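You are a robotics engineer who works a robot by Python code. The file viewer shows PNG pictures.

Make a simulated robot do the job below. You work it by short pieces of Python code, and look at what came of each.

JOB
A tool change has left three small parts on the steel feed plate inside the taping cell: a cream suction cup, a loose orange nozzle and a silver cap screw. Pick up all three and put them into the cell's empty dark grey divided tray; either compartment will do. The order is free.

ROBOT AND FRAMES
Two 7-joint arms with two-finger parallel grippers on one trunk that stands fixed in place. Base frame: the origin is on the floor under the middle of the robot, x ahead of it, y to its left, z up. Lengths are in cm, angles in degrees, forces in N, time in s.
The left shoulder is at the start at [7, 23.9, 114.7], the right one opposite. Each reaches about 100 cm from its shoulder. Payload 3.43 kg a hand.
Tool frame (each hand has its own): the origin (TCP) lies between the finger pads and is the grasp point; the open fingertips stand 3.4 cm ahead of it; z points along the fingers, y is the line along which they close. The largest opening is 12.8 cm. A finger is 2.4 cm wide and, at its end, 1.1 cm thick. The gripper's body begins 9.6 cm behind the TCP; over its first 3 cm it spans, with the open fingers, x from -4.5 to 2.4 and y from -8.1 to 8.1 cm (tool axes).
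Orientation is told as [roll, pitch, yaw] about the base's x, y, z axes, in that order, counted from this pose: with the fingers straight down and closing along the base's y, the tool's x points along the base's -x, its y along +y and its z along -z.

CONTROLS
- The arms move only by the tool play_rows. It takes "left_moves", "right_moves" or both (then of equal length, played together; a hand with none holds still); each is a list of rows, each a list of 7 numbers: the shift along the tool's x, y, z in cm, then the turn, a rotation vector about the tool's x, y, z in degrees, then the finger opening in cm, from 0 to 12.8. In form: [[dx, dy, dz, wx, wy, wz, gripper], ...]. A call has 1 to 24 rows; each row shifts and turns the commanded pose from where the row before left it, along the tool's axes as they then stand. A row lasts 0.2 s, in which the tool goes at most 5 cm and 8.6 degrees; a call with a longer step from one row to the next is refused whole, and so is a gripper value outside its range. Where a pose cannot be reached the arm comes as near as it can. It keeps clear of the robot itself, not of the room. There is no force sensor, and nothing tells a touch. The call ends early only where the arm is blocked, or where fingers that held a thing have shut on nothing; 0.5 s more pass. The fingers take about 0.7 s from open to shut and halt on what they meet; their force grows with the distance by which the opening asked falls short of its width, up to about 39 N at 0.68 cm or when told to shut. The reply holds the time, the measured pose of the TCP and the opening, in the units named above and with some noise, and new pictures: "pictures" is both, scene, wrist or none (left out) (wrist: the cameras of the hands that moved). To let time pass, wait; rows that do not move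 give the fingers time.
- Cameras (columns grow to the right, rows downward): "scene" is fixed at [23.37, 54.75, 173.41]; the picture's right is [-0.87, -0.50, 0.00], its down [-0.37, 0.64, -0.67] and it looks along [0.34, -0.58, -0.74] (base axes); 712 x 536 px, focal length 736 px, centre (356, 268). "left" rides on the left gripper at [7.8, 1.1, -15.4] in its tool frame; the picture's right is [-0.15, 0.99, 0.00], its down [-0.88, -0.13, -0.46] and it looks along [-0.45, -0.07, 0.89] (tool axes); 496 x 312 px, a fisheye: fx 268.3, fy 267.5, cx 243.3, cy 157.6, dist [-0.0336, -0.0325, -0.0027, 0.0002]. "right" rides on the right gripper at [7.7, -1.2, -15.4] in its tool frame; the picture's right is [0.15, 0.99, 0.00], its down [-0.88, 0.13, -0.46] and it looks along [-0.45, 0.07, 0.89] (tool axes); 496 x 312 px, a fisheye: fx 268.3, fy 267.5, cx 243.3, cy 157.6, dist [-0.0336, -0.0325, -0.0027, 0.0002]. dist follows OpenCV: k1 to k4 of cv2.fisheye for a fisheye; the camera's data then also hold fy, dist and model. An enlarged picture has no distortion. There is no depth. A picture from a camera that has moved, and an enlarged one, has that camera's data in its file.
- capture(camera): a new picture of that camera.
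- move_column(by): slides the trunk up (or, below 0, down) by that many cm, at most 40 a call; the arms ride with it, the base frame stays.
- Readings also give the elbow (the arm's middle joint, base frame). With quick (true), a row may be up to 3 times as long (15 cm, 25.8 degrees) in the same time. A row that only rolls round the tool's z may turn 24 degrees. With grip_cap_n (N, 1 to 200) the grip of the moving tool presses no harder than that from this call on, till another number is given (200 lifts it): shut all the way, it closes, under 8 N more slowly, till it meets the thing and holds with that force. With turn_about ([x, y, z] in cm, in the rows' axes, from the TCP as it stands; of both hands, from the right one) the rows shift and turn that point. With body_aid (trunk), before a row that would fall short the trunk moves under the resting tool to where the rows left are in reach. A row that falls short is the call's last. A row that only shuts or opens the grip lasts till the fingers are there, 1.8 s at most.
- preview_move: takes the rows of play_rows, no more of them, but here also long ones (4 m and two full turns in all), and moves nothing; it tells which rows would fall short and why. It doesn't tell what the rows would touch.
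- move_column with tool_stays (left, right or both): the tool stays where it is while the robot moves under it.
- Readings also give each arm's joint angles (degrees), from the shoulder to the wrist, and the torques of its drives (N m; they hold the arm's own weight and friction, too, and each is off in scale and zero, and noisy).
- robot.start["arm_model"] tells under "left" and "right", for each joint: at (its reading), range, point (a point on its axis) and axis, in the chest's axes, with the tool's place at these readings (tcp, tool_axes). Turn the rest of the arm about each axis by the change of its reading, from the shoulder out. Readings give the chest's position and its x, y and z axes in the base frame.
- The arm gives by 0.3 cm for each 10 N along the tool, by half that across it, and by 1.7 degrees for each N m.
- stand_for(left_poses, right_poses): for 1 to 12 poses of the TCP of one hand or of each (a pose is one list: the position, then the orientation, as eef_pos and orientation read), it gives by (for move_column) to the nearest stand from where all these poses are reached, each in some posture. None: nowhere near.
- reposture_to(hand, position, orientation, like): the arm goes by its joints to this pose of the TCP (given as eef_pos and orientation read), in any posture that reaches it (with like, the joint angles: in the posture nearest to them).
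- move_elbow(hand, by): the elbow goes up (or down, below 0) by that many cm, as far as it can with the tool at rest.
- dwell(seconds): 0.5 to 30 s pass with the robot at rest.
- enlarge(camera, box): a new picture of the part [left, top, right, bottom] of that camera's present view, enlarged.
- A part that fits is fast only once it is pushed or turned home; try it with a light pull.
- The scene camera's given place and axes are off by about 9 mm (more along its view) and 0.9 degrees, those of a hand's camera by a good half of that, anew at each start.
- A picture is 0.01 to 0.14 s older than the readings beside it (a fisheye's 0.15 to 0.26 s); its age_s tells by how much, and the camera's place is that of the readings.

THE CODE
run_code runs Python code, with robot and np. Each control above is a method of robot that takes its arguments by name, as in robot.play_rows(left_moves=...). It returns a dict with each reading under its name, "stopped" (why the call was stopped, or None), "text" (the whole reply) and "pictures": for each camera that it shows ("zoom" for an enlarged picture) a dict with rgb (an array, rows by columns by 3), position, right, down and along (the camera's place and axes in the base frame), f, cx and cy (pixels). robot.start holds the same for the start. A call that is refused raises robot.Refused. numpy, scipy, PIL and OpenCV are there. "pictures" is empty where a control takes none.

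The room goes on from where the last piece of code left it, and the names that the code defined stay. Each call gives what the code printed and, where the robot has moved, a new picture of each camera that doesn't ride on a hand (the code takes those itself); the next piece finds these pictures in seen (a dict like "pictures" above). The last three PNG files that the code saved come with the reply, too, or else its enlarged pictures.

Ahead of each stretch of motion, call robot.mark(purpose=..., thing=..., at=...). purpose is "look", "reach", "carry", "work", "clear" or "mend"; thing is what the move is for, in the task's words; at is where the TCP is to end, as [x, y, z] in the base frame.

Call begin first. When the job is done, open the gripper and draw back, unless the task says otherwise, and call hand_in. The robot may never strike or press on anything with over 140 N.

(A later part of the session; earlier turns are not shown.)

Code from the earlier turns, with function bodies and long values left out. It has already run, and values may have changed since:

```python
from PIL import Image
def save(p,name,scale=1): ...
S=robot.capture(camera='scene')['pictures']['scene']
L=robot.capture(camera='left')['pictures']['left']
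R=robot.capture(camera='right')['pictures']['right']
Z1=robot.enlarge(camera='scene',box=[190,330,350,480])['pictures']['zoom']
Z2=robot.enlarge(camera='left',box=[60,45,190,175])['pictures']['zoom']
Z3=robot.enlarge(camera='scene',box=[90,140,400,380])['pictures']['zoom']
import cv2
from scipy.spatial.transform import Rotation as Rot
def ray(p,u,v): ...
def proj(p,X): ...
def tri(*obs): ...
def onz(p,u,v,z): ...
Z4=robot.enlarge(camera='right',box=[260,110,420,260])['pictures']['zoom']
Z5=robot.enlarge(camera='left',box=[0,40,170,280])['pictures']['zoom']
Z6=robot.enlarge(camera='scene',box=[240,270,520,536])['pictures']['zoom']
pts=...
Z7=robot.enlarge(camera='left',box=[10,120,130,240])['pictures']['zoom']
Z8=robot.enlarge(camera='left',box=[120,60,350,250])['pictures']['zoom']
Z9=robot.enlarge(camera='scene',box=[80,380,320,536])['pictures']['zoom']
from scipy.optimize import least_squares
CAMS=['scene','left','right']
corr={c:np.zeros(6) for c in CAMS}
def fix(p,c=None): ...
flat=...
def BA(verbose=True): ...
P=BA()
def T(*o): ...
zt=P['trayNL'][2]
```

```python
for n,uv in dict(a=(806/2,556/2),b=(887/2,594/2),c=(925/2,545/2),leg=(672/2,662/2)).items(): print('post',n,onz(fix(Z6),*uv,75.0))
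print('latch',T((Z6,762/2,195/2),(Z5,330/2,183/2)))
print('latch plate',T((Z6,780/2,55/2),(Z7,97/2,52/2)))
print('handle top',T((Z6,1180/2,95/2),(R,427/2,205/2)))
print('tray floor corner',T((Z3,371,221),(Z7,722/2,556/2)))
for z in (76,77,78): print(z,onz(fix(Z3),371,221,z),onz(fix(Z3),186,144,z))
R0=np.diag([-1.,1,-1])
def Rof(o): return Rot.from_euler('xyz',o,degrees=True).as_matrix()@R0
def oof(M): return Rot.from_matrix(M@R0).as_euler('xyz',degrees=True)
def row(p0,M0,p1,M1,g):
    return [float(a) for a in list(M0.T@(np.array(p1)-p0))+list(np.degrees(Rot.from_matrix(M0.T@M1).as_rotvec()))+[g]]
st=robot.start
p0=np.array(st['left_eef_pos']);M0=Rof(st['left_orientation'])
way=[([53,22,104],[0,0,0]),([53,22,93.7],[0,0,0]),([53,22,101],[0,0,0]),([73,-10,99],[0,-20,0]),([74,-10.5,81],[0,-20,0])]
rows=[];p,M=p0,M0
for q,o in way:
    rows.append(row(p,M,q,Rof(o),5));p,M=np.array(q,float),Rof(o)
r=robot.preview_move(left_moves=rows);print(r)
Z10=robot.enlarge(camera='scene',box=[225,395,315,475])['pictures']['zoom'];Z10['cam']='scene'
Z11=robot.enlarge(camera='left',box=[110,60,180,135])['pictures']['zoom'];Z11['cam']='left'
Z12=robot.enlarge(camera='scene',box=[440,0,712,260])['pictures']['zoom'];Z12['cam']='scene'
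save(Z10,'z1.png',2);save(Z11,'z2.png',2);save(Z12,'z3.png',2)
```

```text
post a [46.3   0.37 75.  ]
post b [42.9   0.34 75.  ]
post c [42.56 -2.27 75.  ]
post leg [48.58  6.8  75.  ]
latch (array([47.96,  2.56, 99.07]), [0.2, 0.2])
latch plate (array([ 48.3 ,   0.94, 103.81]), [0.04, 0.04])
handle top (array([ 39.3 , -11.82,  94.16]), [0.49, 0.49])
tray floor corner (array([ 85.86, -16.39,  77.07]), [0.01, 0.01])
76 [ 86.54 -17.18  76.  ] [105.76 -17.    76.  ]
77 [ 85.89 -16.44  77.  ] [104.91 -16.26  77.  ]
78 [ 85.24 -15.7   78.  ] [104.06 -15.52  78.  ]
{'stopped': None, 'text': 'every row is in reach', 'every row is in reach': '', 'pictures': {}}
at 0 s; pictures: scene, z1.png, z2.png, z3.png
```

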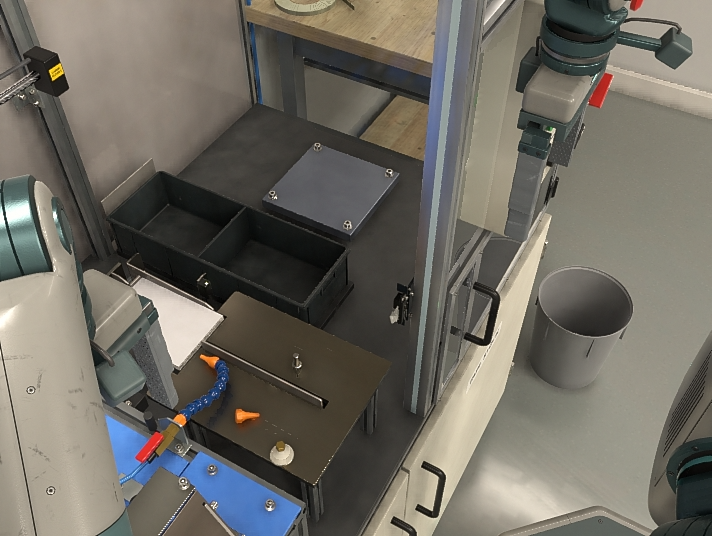

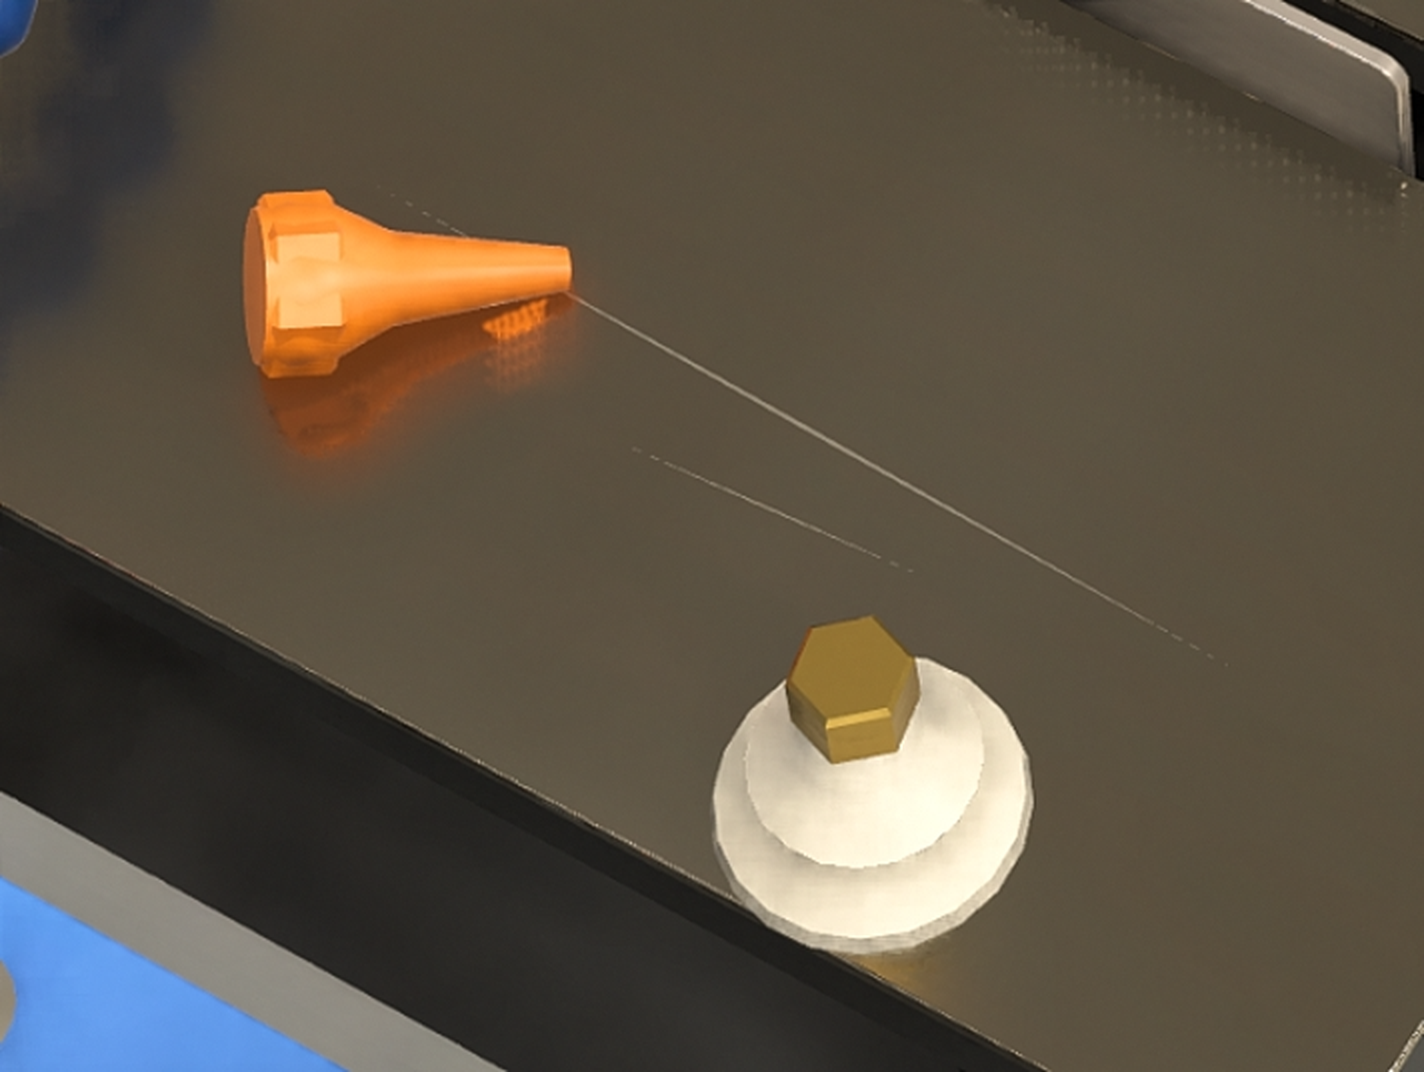

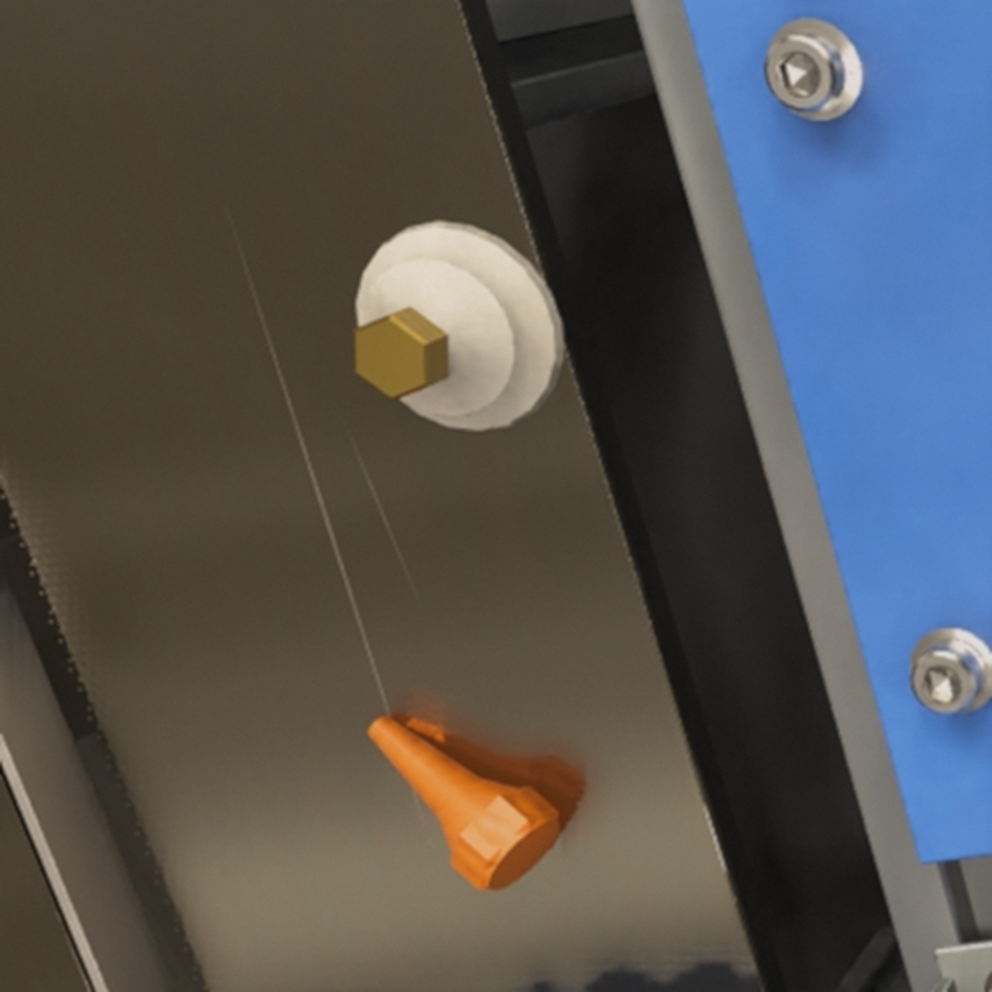

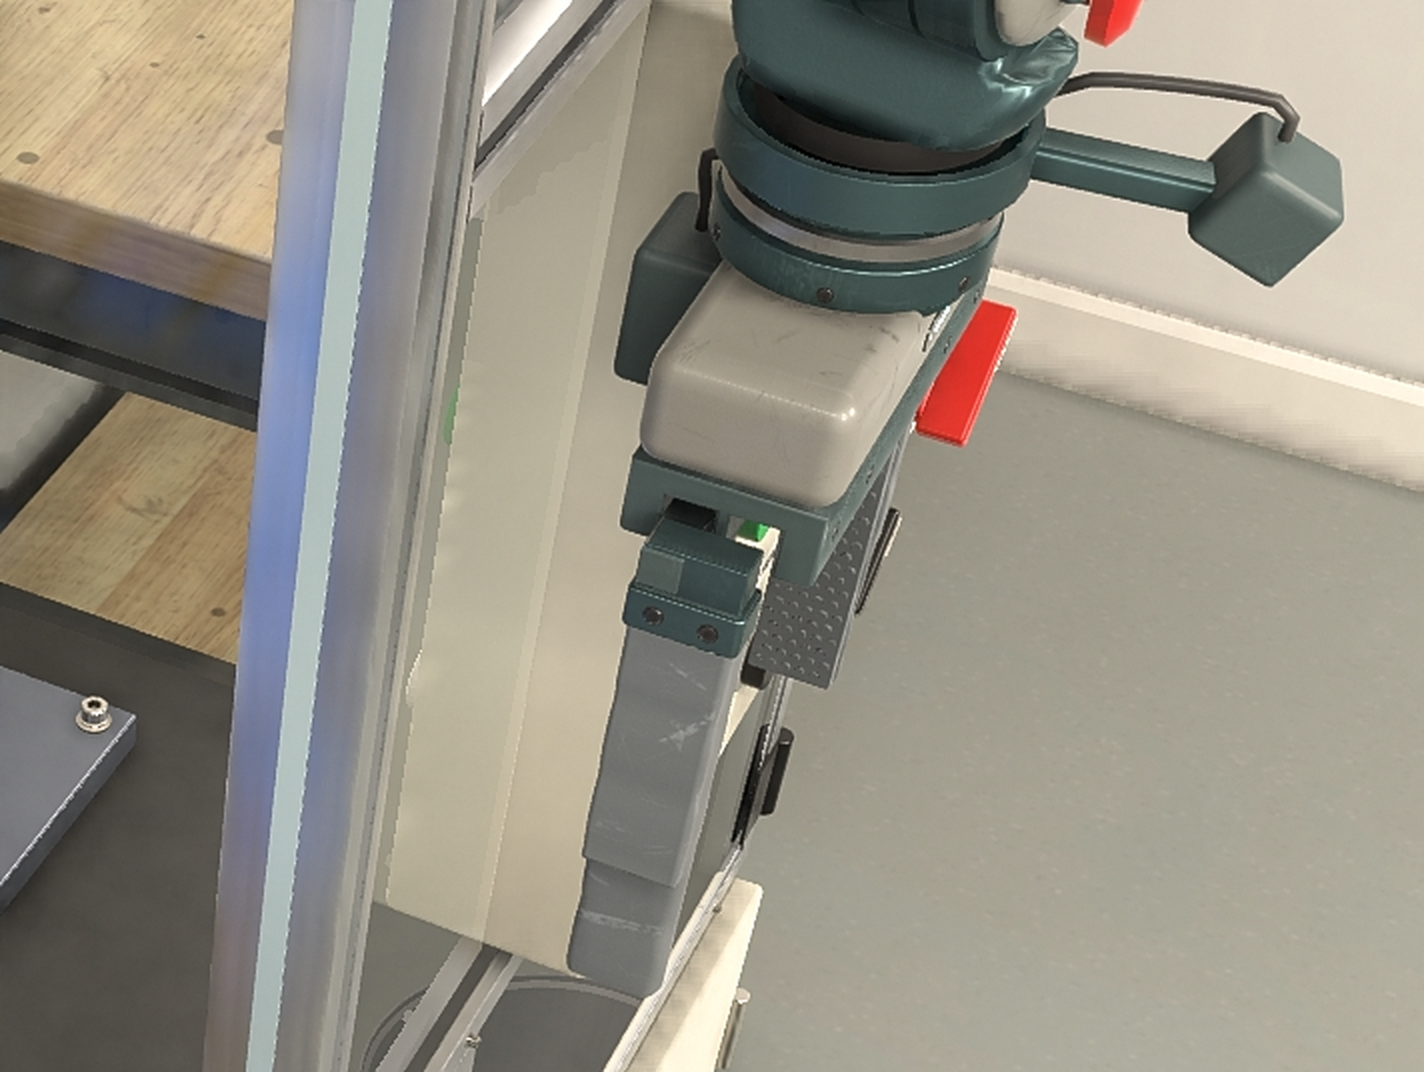

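```python
hx=[(812,627),(872,617),(912,658),(888,706),(826,719),(790,680)]
H=np.array([onz(fix(Z10),u/2,v/2,92.6) for u,v in hx]);c=H.mean(0)
print(c,[ (round(np.degrees(np.arctan2(*(h-c)[1::-1]))),round(np.linalg.norm(h-c),2)) for h in H])
nt=T((Z10,571/2,269/2),(Z11,378/2,725/2));nb=T((Z10,255/2,287/2),(Z11,523/2,855/2));print(nt,nb)
nt=onz(fix(Z10),571/2,269/2,90.22);nb=onz(fix(Z10),255/2,287/2,90.95);print(nt,nb,np.degrees(np.arctan2(*(nb-nt)[1::-1])))
AM=st['arm_model']['left']
def fk(q,rd):
    Rm=np.eye(3);t=np.zeros(3);P_=[]
    for i in range(7):
        a=np.array(AM['axis'][i]);a/=np.linalg.norm(a);p=np.array(AM['point'][i])
        P_.append(Rm@p+t)
        Ri=Rot.from_rotvec(a*np.radians(q[i]-AM['at'][i])).as_matrix()
        t=t+Rm@(p-Ri@p);Rm=Rm@Ri
    C=np.array(rd['chest axes']).T;c=np.array(rd['chest position'])
    return C@(Rm@AM['tcp']+t)+c,C@Rm@np.array(AM['tool_axes']).T,[C@p+c for p in P_]
lo,hi=np.array(AM['range']).T
def ik(q0,p,M,rd):
    def r(q):
        a,b,_=fk(q,rd)
        return np.concatenate([a-p,np.degrees(Rot.from_matrix(b.T@M).as_rotvec()),0.01*(q-q0)])
    s=least_squares(r,np.clip(q0,lo+.01,hi-.01),bounds=(lo,hi));return s.x,np.abs(s.fun[:6]).max()
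def segd(a,b,c):
    t=np.clip((c-a)@(b-a)/((b-a)@(b-a)),0,1);return np.linalg.norm(a+t*(b-a)-c)
def clear(J):
    ps=min(segd(J[i][:2],J[i+1][:2],np.array(c)) for i in range(1,6) for c in ([46.5,.5],[42.8,.5]))
    gd=min(segd(J[i],J[i+1],np.array([x,y,107.])) for i in range(1,6) for x in (48,56) for y in (35,45,55))
    return round(ps,1),round(gd,1)
def sim(rd,way):
    q=np.array(rd['left_joint angles']);p=np.array(rd['left_eef_pos']);o=np.array(rd['left_orientation'])
    for p1,o1 in way:
        p1=np.array(p1,float);o1=np.array(o1,float)
        for s in np.linspace(0,1,7)[1:]:
            q,e=ik(q,p+(p1-p)*s,Rof(o+(o1-o)*s),rd)
        J=fk(q,rd)[2];print(p1,o1,'q',q.round(),'e',round(e,2),'elbow',J[3].round(),'wrist',J[5].round(),clear(J))
        p,o=p1,o1
print(fk(st['left_joint angles'],st)[0])
sim(st,[([54,24,115],[0,0,0])]+way)
```

```text
[52.85 21.99 92.6 ] [(-18, np.float64(0.55)), (-79, np.float64(0.53)), (-141, np.float64(0.56)), (163, np.float64(0.53)), (100, np.float64(0.54)), (42, np.float64(0.55))]
(array([58.45, 18.72, 90.1 ]), [0.03, 0.03]) (array([60.56, 20.75, 91.06]), [0.04, 0.04])
[58.39 18.79 90.22] [60.59 20.74 90.95] 41.48148246487543
[ 55.7   39.62 119.39]
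[ 54.  24. 115.] [0. 0. 0.] q [ 115.   44.  -87.  104.  113. -105.   63.] e 0.0 elbow [ 37.  51. 129.] wrist [ 54.  24. 139.] (np.float64(24.7), np.float64(24.6))
[ 53.  22. 104.] [0. 0. 0.] q [106.  45. -91. 114. 105. -95.  69.] e 0.0 elbow [ 38.  52. 124.] wrist [ 53.  22. 128.] (np.float64(22.5), np.float64(18.7))
[53.  22.  93.7] [0. 0. 0.] q [ 97.  46. -95. 117.  94. -88.  71.] e 0.0 elbow [ 39.  53. 118.] wrist [ 53.  22. 117.] (np.float64(22.5), np.float64(10.9))
[ 53.  22. 101.] [0. 0. 0.] q [104.  46. -92. 115. 102. -93.  70.] e 0.0 elbow [ 38.  52. 122.] wrist [ 53.  22. 125.] (np.float64(22.5), np.float64(16.7))
[ 73. -10.  99.] [  0. -20.   0.] q [100.  -1. -96.  68.  82. -81.  70.] e 0.0 elbow [ 49.  20. 122.] wrist [ 65. -10. 121.] (np.float64(13.1), np.float64(20.3))
[ 74.  -10.5  81. ] [  0. -20.   0.] q [  86.   -4. -103.   62.   73.  -69.   71.] e 0.0 elbow [ 49.  18. 111.] wrist [ 66. -11. 103.] (np.float64(13.2), np.float64(17.0))
at 0 s; pictures: none, as the robot has not moved
```

```python
from scipy.special import comb
from scipy.spatial.transform import Slerp
cur=st
def rounded(W,rad):
    W=[np.array(w,float) for w in W];out=[W[0]]
    for i in range(1,len(W)-1):
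        a,b,c=W[i-1:i+2];la,lc=np.linalg.norm(a-b),np.linalg.norm(c-b)
        ra=min(rad,la*(0.7 if i==1 else .5));rc=min(rad,lc*(0.7 if i==len(W)-2 else .5))
        A=b+(a-b)/la*ra;C=b+(c-b)/lc*rc
        out+=[(1-t)**2*A+2*t*(1-t)*b+t*t*C for t in np.linspace(0,1,15)]
    return np.array(out+[W[-1]])
def plan(via,o1,g1,g0=None,step=3.0,rad=8,turn=(0,1),gspan=(0,1),n=None):
    p0=np.array(cur['left_eef_pos']);M0=Rof(cur['left_orientation'])
    C=rounded([p0]+list(via),rad);s=np.r_[0,np.cumsum(np.linalg.norm(np.diff(C,axis=0),axis=1))]
    sl=Slerp([0,1],Rot.from_matrix([M0,Rof(o1)]))
    if g0 is None: g0=g1
    if n is None: n=int(np.ceil(s[-1]/step))+2
    w=np.minimum(np.minimum(np.arange(1,n+1),np.arange(n,0,-1)),3.);f=np.cumsum(w)/w.sum()
    rows=[];p,M=p0,M0;ps=[]
    for a in f:
        q=np.array([np.interp(a*s[-1],s,C[:,k]) for k in range(3)])
        N=sl(np.clip((a-turn[0])/(turn[1]-turn[0]),0,1)).as_matrix()
        g=g0+(g1-g0)*np.clip((a-gspan[0])/(gspan[1]-gspan[0]),0,1)
        rows.append(row(p,M,q,N,float(g)));p,M=q,N;ps.append(q)
    return rows,np.array(ps)
def show(r):
    print(r['stopped'],r['t'],r['left_eef_pos'],r['left_orientation'],r['left_grip_width'],'q',r['left_joint angles'],'elbow',r['left_elbow'],'chest',r['chest position'],'right',r['right_eef_pos'],clear(fk(r['left_joint angles'],r)[2]))
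def play(rows):
    global cur
    cur=robot.play_rows(left_moves=rows);show(cur);return cur
def tcp_for(tip,o): return np.array(tip,float)-3.4*Rof(o)[:,2]
def cap(c):
    p=robot.capture(camera=c)['pictures'][c];p['cam']=c;return p
def zoom(c,box):
    p=robot.enlarge(camera=c,box=[int(b) for b in box])['pictures']['zoom'];p['cam']=c;return p
print('left post',onz(fix(L),357,7,75))
oc=[0,-12,0]
g=tcp_for([52.95,22,90.55],oc);pre=g+[0,0,6]
rows,ps=plan([[53,24,115],pre],oc,5.2,12.8,rad=12,turn=(0,.9),gspan=(0,.7))
print(ps)
print(robot.preview_move(left_moves=rows)['text'])
robot.mark(purpose='reach',thing='cream suction cup',at=g.tolist())
play(rows)
L1=cap('left');save(L1,'l.png',2)
```

```text
left post [43.29 67.91 75.  ]
[[ 55.86  38.82 118.8 ]
 [ 55.5   36.96 118.32]
 [ 54.96  34.17 117.58]
 [ 54.43  31.47 116.59]
 [ 53.93  28.94 115.2 ]
 [ 53.46  26.71 113.36]
 [ 53.07  24.9  111.09]
 [ 52.76  23.61 108.49]
 [ 52.54  22.81 105.68]
 [ 52.39  22.38 102.78]
 [ 52.29  22.13 100.84]
 [ 52.24  22.    99.88]]
every row is in reach
None 3.6 [52.21, 22.07, 99.72] [0.1, -12.0, 0.2] 5.18 q [111.7, 48.3, -102.2, 127.0, 92.1, -82.3, 77.9] elbow [35.76, 53.73, 125.68] chest [0.38, 0.08, 114.43] right [35.36, -7.69, 120.99] (np.float64(21.3), np.float64(16.9))
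at 4 s; pictures: scene, l.png
```

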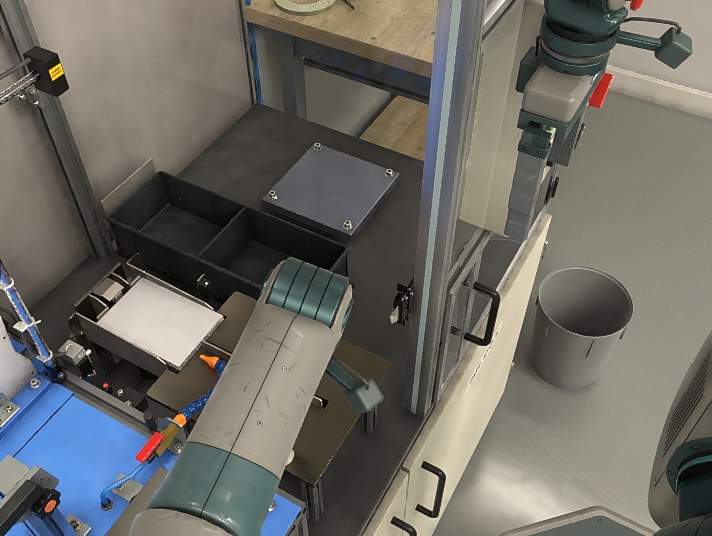

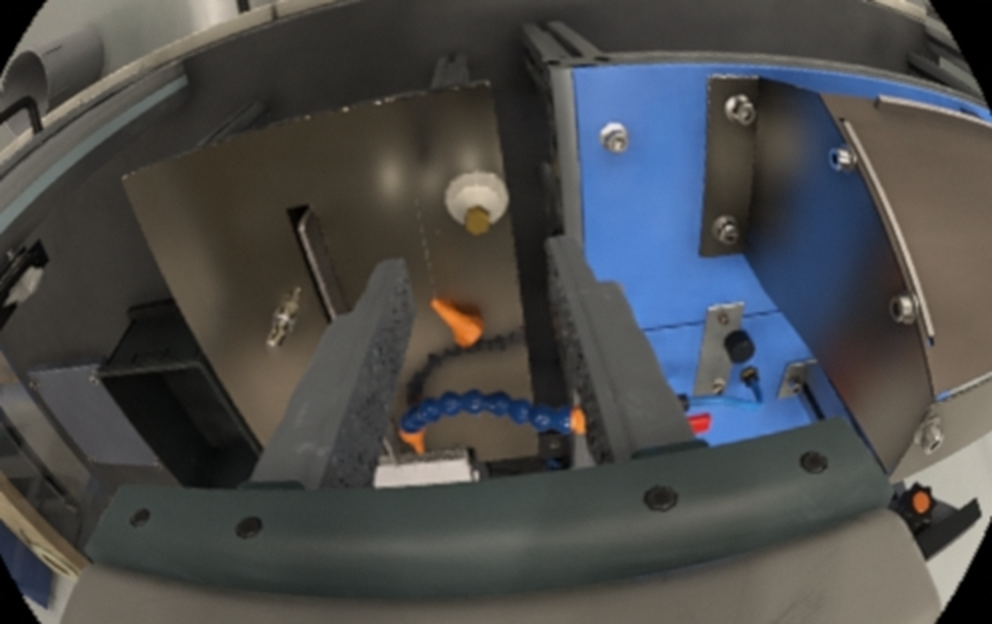

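```python
A1=zoom('left',[180,25,340,185]);A2=zoom('left',[40,70,180,200]);A3=zoom('left',[185,130,305,250])
save(A1,'z1.png',2);save(A2,'z2.png',2);save(A3,'z3.png',2)
for n in ['cup top','noz tip','bolt','plateNL','blue corner']: print(n,2*proj(fix(A1),P[n]))
for n in ['screw top','slotA','slotB','plateNR','trayNL','trayNR','gb1']: print(n,2*proj(fix(A2),P[n]))
for p in (L1,A1,A2,A3): print(p['position'],p['along']*100)
```

```text
cup top [372.15 592.8 ]
noz tip [246.19 798.98]
bolt [768.79 351.95]
plateNL [411.47 174.81]
blue corner [649.66 123.44]
screw top [784.97 729.11]
slotA [813.29 400.31]
slotB [874.16 390.9 ]
plateNR [258.14 263.32]
trayNL [572.57 758.07]
trayNR [173.09 809.74]
gb1 [156.75 838.8 ]
[ 41.45  23.21 113.37] [ 62.43  -6.62 -77.84]
[ 41.45  23.21 113.37] [ 62.43  -6.62 -77.84]
[ 41.45  23.21 113.37] [ 62.43  -6.62 -77.84]
[ 41.45  23.21 113.37] [ 62.43  -6.62 -77.84]
at 4 s; pictures: z1.png, z2.png, z3.png
```

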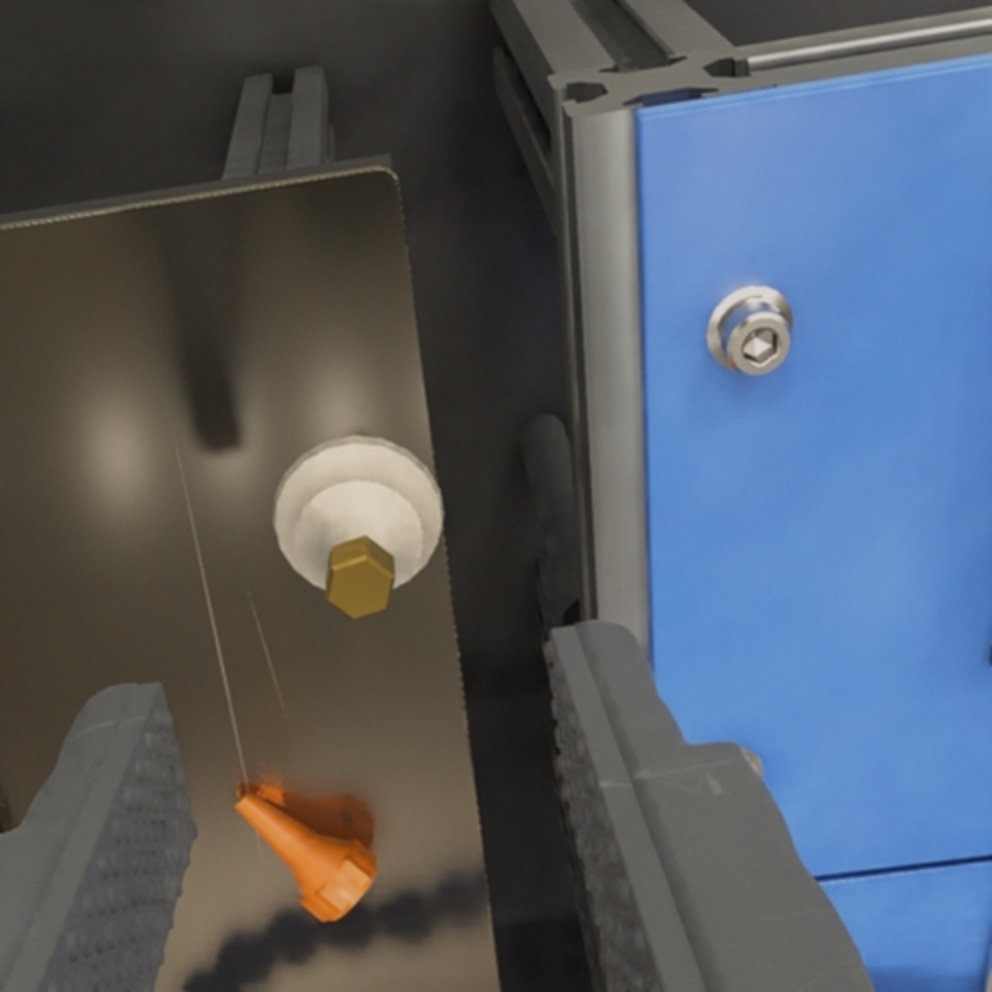

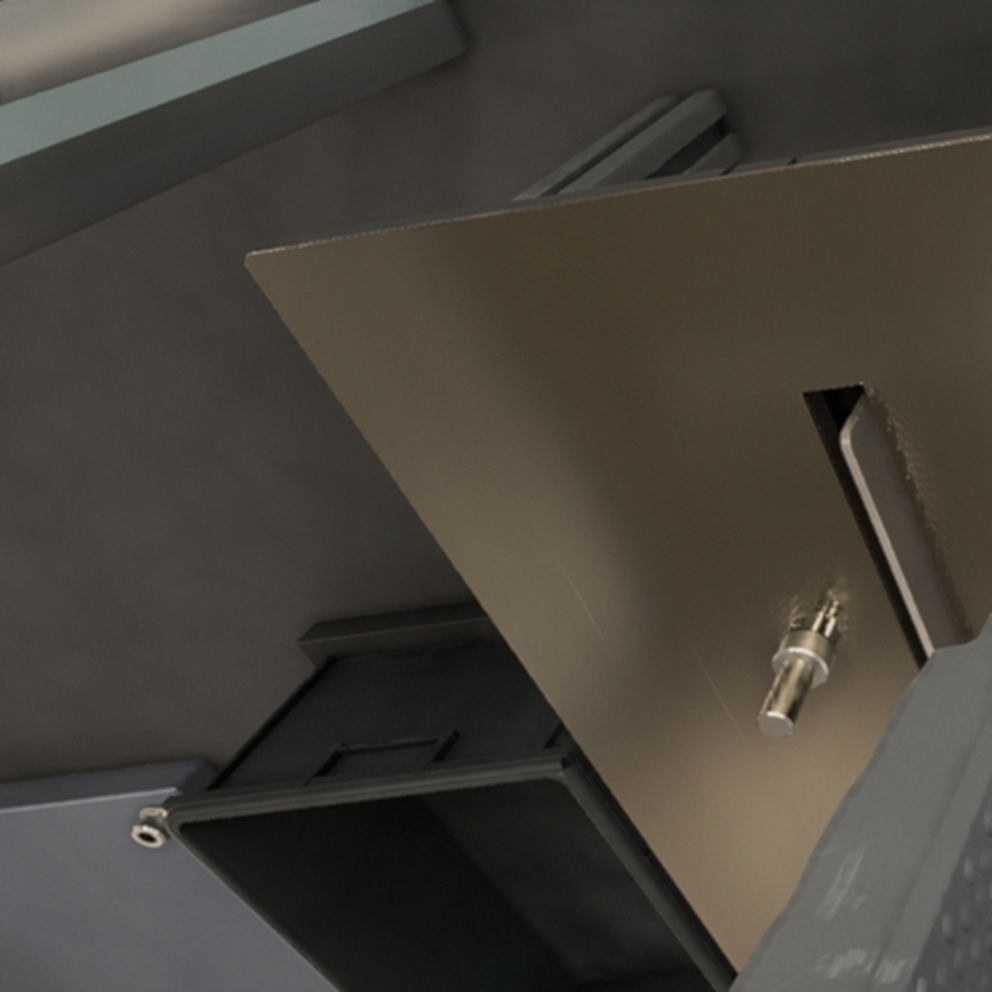

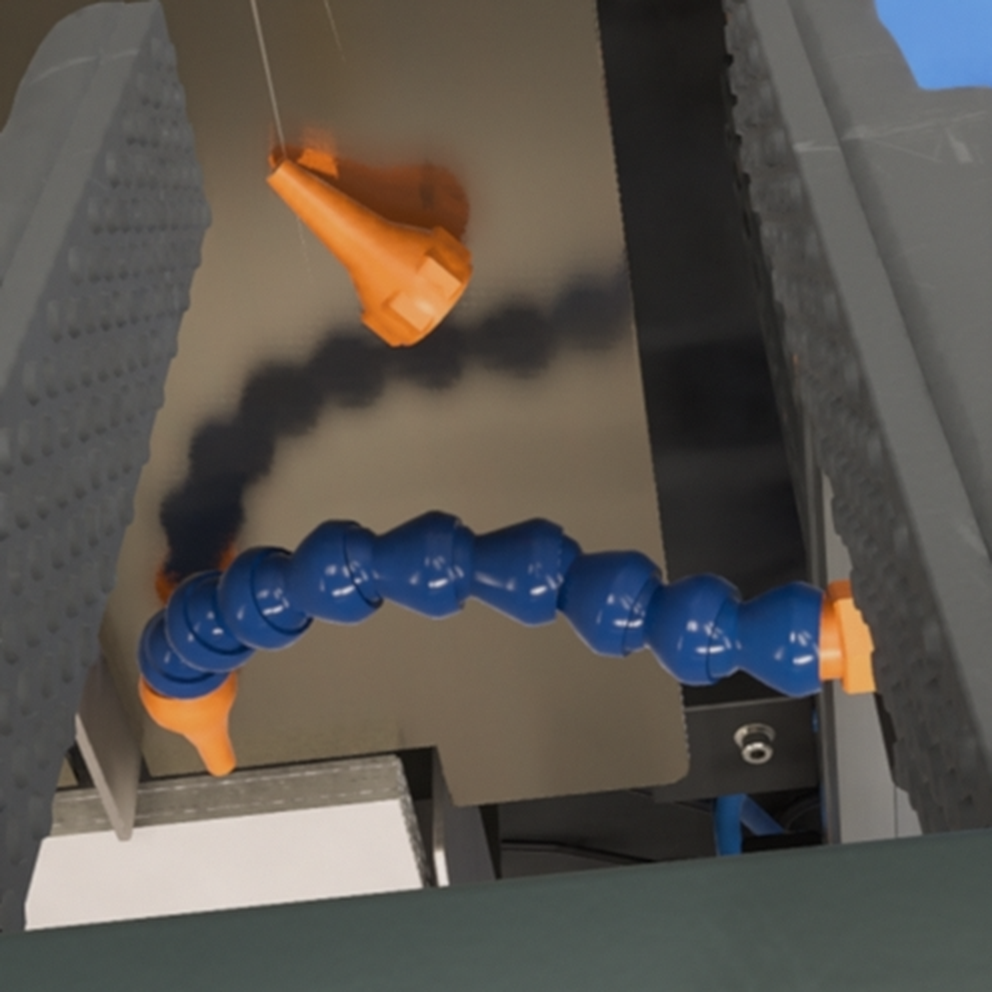

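```python
def add(n,p,u,v,s=2): pts.setdefault(n,[]).append((p,u/s,v/s))
add('cup top',A1,359,588);add('bolt',A1,760,346);add('plateNL',A1,398,166);add('blue corner',A1,638,113);add('noz tip',A3,278,170)
add('screw top',A2,775,724);add('slotA',A2,803,392);add('slotB',A2,865,384);add('plateNR',A2,242,254);add('trayNL',A2,567,758);add('trayNR',A2,160,806);add('gb1',A2,147,836)
add('cup top',Z10,851,668);add('cup top',Z11,390,356);add('noz tip',Z10,571,269);add('noz tip',Z11,378,725)
add('noz back',Z10,255,287);add('noz back',Z11,523,855)
add('hose tip',A3,223,770);add('hose tip',Z1,108,94,1);add('hose tip',Z4,286,720)
vc={}
def vkey(p): return (p['cam'],)+tuple(np.round(p['position'],2))
_fix=fix
def fix(p,c=None):
    if c is None: c=corr[p['cam']]+vc.get(vkey(p),0)
    return _fix(p,c)
def BA(verbose=True):
    names=list(pts)
    V=sorted({vkey(p) for n in names for p,_,_ in pts[n] if p['cam']=='left'});k=18+6*len(V)
    x0=np.concatenate([corr[c] for c in CAMS]+[vc.get(v,np.zeros(6)) for v in V]+[T(*pts[n])[0] for n in names])
    def res(x,per=None):
        cc={c:x[6*i:6*i+6] for i,c in enumerate(CAMS)};vv=dict(zip(V,x[18:k].reshape(-1,6)))
        P=dict(zip(names,x[k:].reshape(-1,3)))
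        r=[];cache={}
        for c in CAMS:
            s=np.array([.5,.5,.9,.55,.55,.55]) if c=='scene' else np.array([.25,.25,.4,.3,.3,.3])
            r+=list(cc[c]/s)
        for v in V: r+=list(vv[v]/np.array([.05,.05,.05,.1,.1,.1]))
        for n in names:
            for p,u,v in pts[n]:
                if id(p) not in cache: cache[id(p)]=fix(p,cc[p['cam']]+vv.get(vkey(p),0))
                e=(proj(cache[id(p)],P[n])-[u,v]);r+=list(e/1.0)
                if per is not None: per.setdefault(n,[]).append(round(float(np.linalg.norm(e)),1))
        for g in flat:
            g=[n for n in g if n in P]
            m=np.mean([P[n][2] for n in g]);r+=[(P[n][2]-m)/.04 for n in g]
        return np.array(r)
    s=least_squares(res,x0,loss='soft_l1',f_scale=2)
    for i,c in enumerate(CAMS): corr[c]=s.x[6*i:6*i+6]
    vc.update(zip(V,s.x[18:k].reshape(-1,6)))
    P=dict(zip(names,s.x[k:].reshape(-1,3)));per={};res(s.x,per)
    sd=np.sqrt(np.diag(np.linalg.inv(s.jac.T@s.jac)))[k:].reshape(-1,3)
    if verbose:
        print(corr,list(vc.values()))
        for n,d in zip(names,sd): print(n,P[n],d,per[n])
    return P
P=BA()
hs=[((622,352),(790,640)),((663,315),(700,630)),((700,292),(615,603)),((750,268),(528,571)),((796,229),(432,565)),((832,180),(335,572)),((848,133),(266,598)),((850,95),(212,622)),((833,62),(182,652))]
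hose=[]
for a,b in hs:
    X,e=T((Z9,a[0]/2,a[1]/2),(A3,b[0]/2,b[1]/2));hose.append(X);print(X,e)
hose=np.array(hose)
def overlay(p,rd,name,extra=[],s=2):
    im=np.array(Image.fromarray(p['rgb'].astype(np.uint8)).resize((p['rgb'].shape[1]*s,p['rgb'].shape[0]*s),Image.LANCZOS))
    M=Rof(rd['left_orientation']);t=np.array(rd['left_eef_pos']);w=rd['left_grip_width']/2;q=fix(p)
    for sg in (-1,1):
        c=[proj(q,t+M@[x,sg*w,z])*s for x,z in ((1.2,0),(1.2,3.4),(-1.2,3.4),(-1.2,0))]
        cv2.polylines(im,[np.int32(c)],True,(0,255,0),1)
    for X in extra: cv2.drawMarker(im,tuple(int(a) for a in proj(q,X)*s),(255,0,255),cv2.MARKER_CROSS,12,1)
    Image.fromarray(im).save(name)
overlay(A1,cur,'o.png',[P['cup top'],[*P['cup top'][:2],P['slotA'][2]]])
```

```text
{'scene': array([ 0.14,  0.09, -0.54, -0.55,  0.11,  0.67]), 'left': array([ 0.09, -0.05,  0.39,  0.47,  0.02, -0.28]), 'right': array([-0.11,  0.03, -0.22, -0.09, -0.09,  0.24])} [array([ 0.02,  0.  ,  0.01,  0.01,  0.06, -0.03]), array([-0.01, -0.  , -0.  ,  0.03, -0.06,  0.  ])]
screw top [58.19 10.   92.63] [0.25 0.23 0.29] [0.6, 0.2, 0.5, 0.6]
plateNL [47.28 23.42 89.74] [0.25 0.22 0.29] [0.4, 1.2, 0.8, 0.3]
plateNR [47.28  2.98 89.76] [0.25 0.23 0.29] [0.2, 0.4, 0.4, 0.3]
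bolt [50.14 28.49 91.57] [0.25 0.23 0.28] [0.6, 0.5, 0.4, 0.3]
blue corner [46.85 26.89 90.71] [0.25 0.23 0.28] [0.4, 0.2, 0.2, 0.2]
cup top [52.82 21.96 92.43] [0.24 0.22 0.28] [0.5, 0.8, 0.8, 0.7, 0.9]
noz tip [58.36 18.8  90.15] [0.25 0.23 0.28] [0.9, 0.2, 0.4, 0.6, 0.8]
slotA [51.69 12.42 89.76] [0.25 0.22 0.29] [0.9, 0.8, 0.7]
slotB [51.69 13.76 89.76] [0.25 0.22 0.29] [0.4, 0.2, 0.6]
bolt2 [58.68 28.15 91.58] [0.26 0.24 0.28] [0.7, 1.8]
bolt3 [63.27 28.38 92.9 ] [0.43 0.36 0.83] [0.3, 0.6]
guardbolt [ 53.34  35.88 107.57] [0.24 0.23 0.37] [0.2, 0.3]
guardcorner [ 56.69  35.52 106.68] [0.27 0.25 0.46] [0.1, 0.1]
blue2 [61.65 26.88 90.72] [0.27 0.24 0.29] [0.4, 0.8]
gb1 [ 72.39 -28.21  77.25] [0.35 0.46 0.46] [0.3, 0.2, 0.2]
gb2 [ 72.38 -44.93  77.25] [0.37 0.55 0.46] [0.4, 0.6]
gb3 [ 89.11 -44.96  77.24] [0.43 0.58 0.46] [0.4, 0.7]
gb4 [ 89.11 -28.23  77.24] [0.41 0.49 0.46] [0.5, 0.9]
trayNL [65.89 -3.34 83.44] [0.29 0.3  0.37] [1.0, 0.8, 0.9]
trayNR [ 65.85 -17.85  83.43] [0.3  0.36 0.37] [0.2, 1.1, 0.6]
plateFR [73.45  2.95 89.76] [0.3  0.27 0.29] [0.1, 0.8, 0.5]
noz back [60.5  20.81 91.03] [0.25 0.26 0.35] [0.5, 0.9]
hose tip [70.16 15.53 90.99] [0.27 0.24 0.3 ] [0.3, 0.5, 0.3]
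[64.73 24.98 94.08] [0.03, 0.03]
[64.69 23.75 93.76] [0.04, 0.04]
[64.76 22.61 93.02] [0.02, 0.02]
[64.45 21.4  92.49] [0.02, 0.02]
[64.29 20.02 92.28] [0.0, 0.0]
[64.47 18.53 92.04] [0.01, 0.01]
[64.89 17.38 92.03] [0.03, 0.03]
[65.61 16.39 91.72] [0.01, 0.01]
[66.71 15.64 91.29] [0.0, 0.0]
at 4 s; pictures: o.png
```

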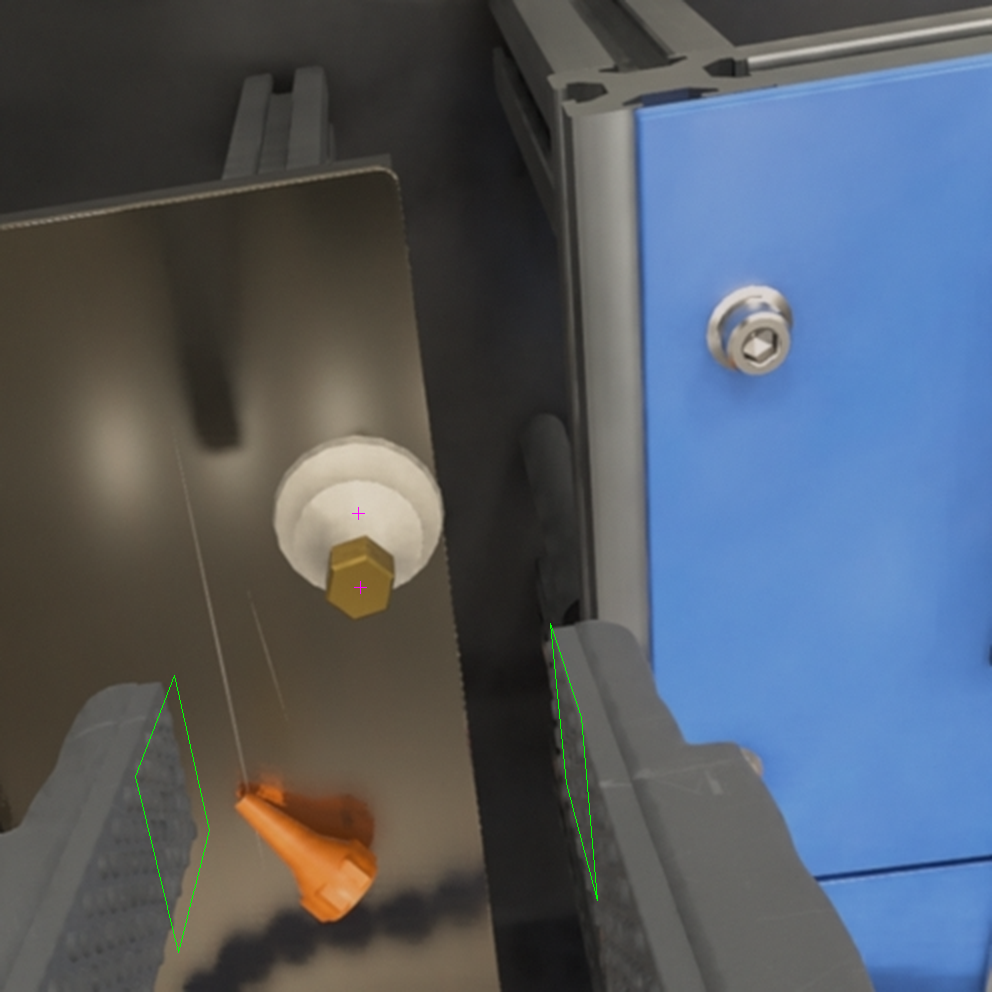

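```python
def tray_(p,rd,u,v):
    o,d=ray(fix(p),u,v);M=Rof(rd['left_orientation']);return M.T@(o-np.array(rd['left_eef_pos'])),M.T@d
for sg,a,b in ((-1,(192,427),(161,683)),(1,(857,336),(551,628))):
    A=np.zeros((3,3));B=np.zeros(3)
    for p,rd,uv in ((Z8,st,a),(A1,cur,b)):
        o,d=tray_(p,rd,uv[0]/2,uv[1]/2);o=o-[0,sg*rd['left_grip_width']/2,0]
        Mm=np.eye(3)-np.outer(d,d);A+=Mm;B+=Mm@o
    print(sg,np.linalg.solve(A,B))
cx,cy=P['cup top'][:2]
for z in (90.6,90.8,91,91.2,91.4):
    print(z,[round(float(np.linalg.norm(onz(fix(p),u/2,v/2,z)[:2]-[cx,cy])),2) for p,u,v in ((Z10,745,750),(Z10,983,750),(Z10,865,867),(A1,358,480),(A1,294,540),(A1,423,538))])
sim(cur,[([52.2,22,93.6],oc),([52.2,22,100],oc),([76.5,-9.5,99],oc),([76.5,-9.5,80.8],oc)])
S1=zoom('scene',[60,230,250,400]);save(S1,'z1.png',2)
print('tray floor corner',T((Z3,371,221),(Z7,722/2,556/2)))
print('base',T((Z6,608/2,53/2),(A2,298/2,640/2)),T((Z6,607/2,72/2),(A2,317/2,623/2)))
print('leg',T((Z6,672/2,663/2),(A2,712/2,90/2)))
```

```text
-1 [ 0.89 -0.38  4.15]
1 [ 1.2  -0.01  3.35]
90.6 [1.16, 1.06, 1.03, 1.02, 1.11, 1.1]
90.8 [1.13, 1.07, 1.13, 1.11, 1.1, 1.09]
91 [1.1, 1.09, 1.24, 1.2, 1.1, 1.09]
91.2 [1.09, 1.12, 1.34, 1.29, 1.11, 1.09]
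91.4 [1.08, 1.16, 1.44, 1.38, 1.13, 1.11]
[52.2 22.  93.6] [  0. -12.   0.] q [ 105.   48. -106.  128.   84.  -78.   80.] e 0.0 elbow [ 37.  54. 122.] wrist [ 47.  22. 117.] (np.float64(21.5), np.float64(12.1))
[ 52.2  22.  100. ] [  0. -12.   0.] q [ 112.   48. -102.  126.   92.  -82.   77.] e 0.0 elbow [ 36.  54. 125.] wrist [ 47.  22. 123.] (np.float64(21.5), np.float64(16.8))
[76.5 -9.5 99. ] [  0. -12.   0.] q [100.  -7. -99.  46.  95. -82.  53.] e 0.01 elbow [ 49.  15. 121.] wrist [ 72.  -9. 122.] (np.float64(13.1), np.float64(23.4))
[76.5 -9.5 80.8] [  0. -12.   0.] q [  86.   -9. -105.   44.   88.  -70.   55.] e 0.0 elbow [ 49.  14. 111.] wrist [ 72. -10. 104.] (np.float64(12.7), np.float64(20.2))
tray floor corner (array([ 86.02, -16.71,  76.62]), [0.03, 0.03])
base (array([ 64.92, -17.46,  75.44]), [0.01, 0.01]) (array([ 64.77, -17.1 ,  74.62]), [0.01, 0.01])
leg (array([48.54,  6.49, 74.4 ]), [0.14, 0.14])
at 4 s; pictures: z1.png
```

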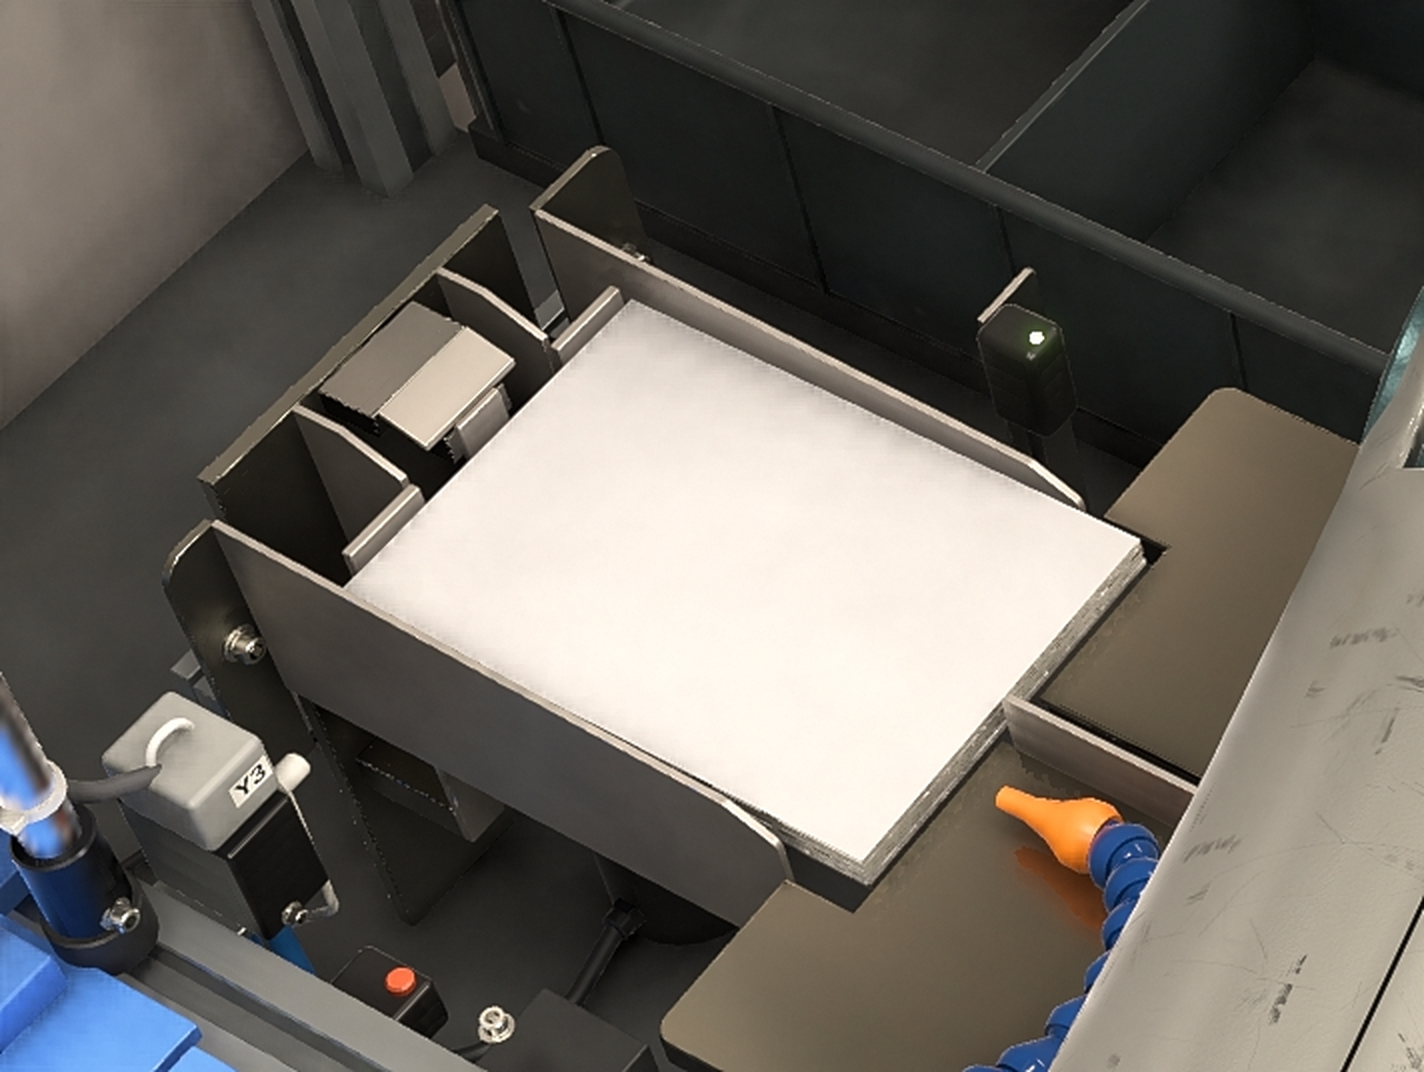

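```python
g=tcp_for([52.9,22.0,90.3],oc)
rows,ps=plan([g],oc,4.6,5.2,step=2)
robot.mark(purpose='reach',thing='cream suction cup',at=g.tolist())
play(rows)
B1=zoom('left',[175,80,305,210]);overlay(B1,cur,'o.png',[P['cup top'],[*P['cup top'][:2],P['slotA'][2]],P['noz tip']])
```

```text
None 5.6 [52.22, 21.97, 93.78] [-0.2, -11.7, 0.1] 4.59 q [105.7, 48.3, -105.4, 128.4, 84.2, -78.5, 80.4] elbow [36.97, 53.99, 122.14] chest [0.37, 0.09, 114.48] right [35.35, -7.68, 121.0] (np.float64(21.4), np.float64(12.5))
at 6 s; pictures: scene, o.png
```

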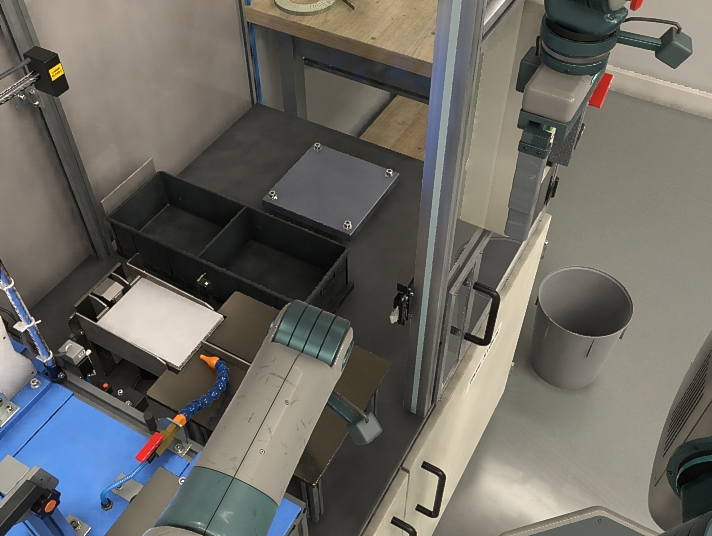

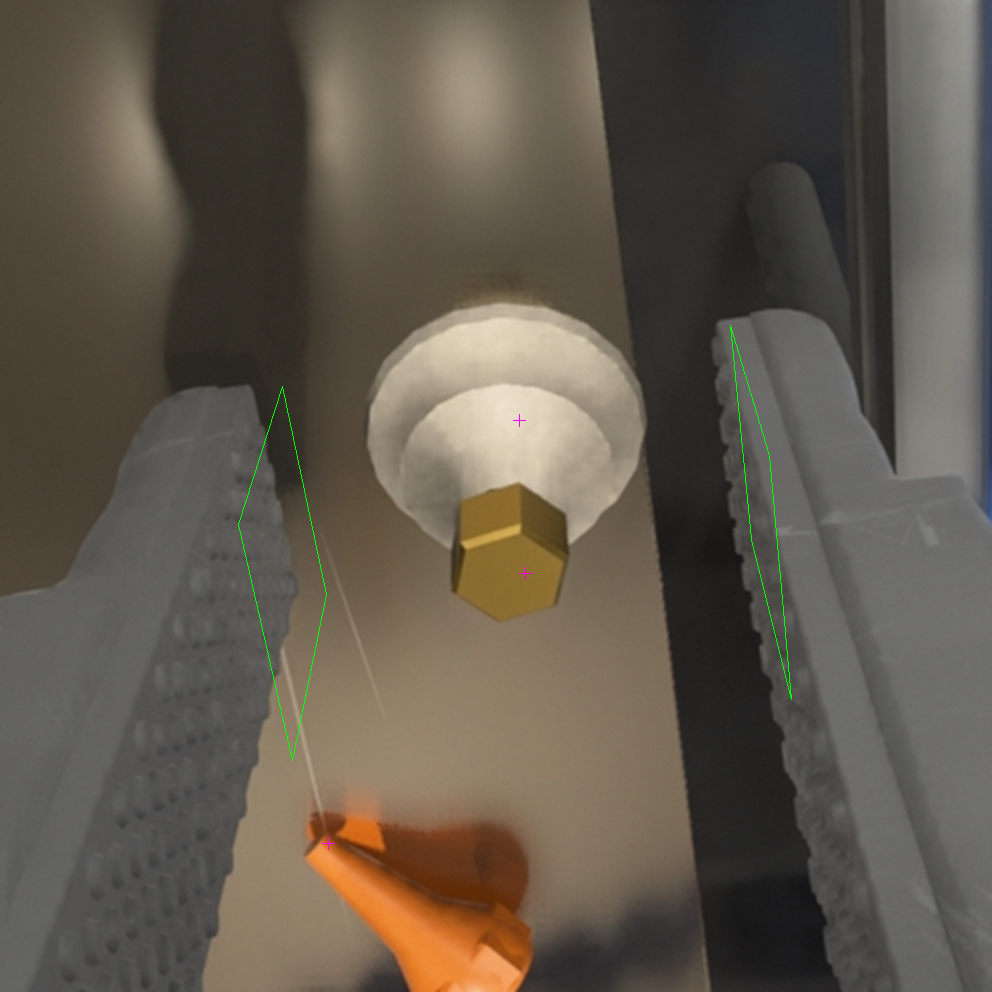

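```python
cur=robot.play_rows(left_moves=[[0,0,0,0,0,0,0]],grip_cap_n=15);show(cur)
B2=zoom('left',[175,80,305,210]);overlay(B2,cur,'o.png',[P['cup top'],P['noz tip']])
```

```text
None 7.8 [52.16, 21.71, 93.89] [0.1, -12.2, 0.1] 2.04 q [105.8, 48.1, -105.4, 128.8, 83.6, -78.7, 81.0] elbow [37.03, 53.48, 122.24] chest [0.38, 0.08, 114.48] right [35.36, -7.69, 120.98] (np.float64(21.2), np.float64(12.6))
at 8 s; pictures: scene, o.png
```

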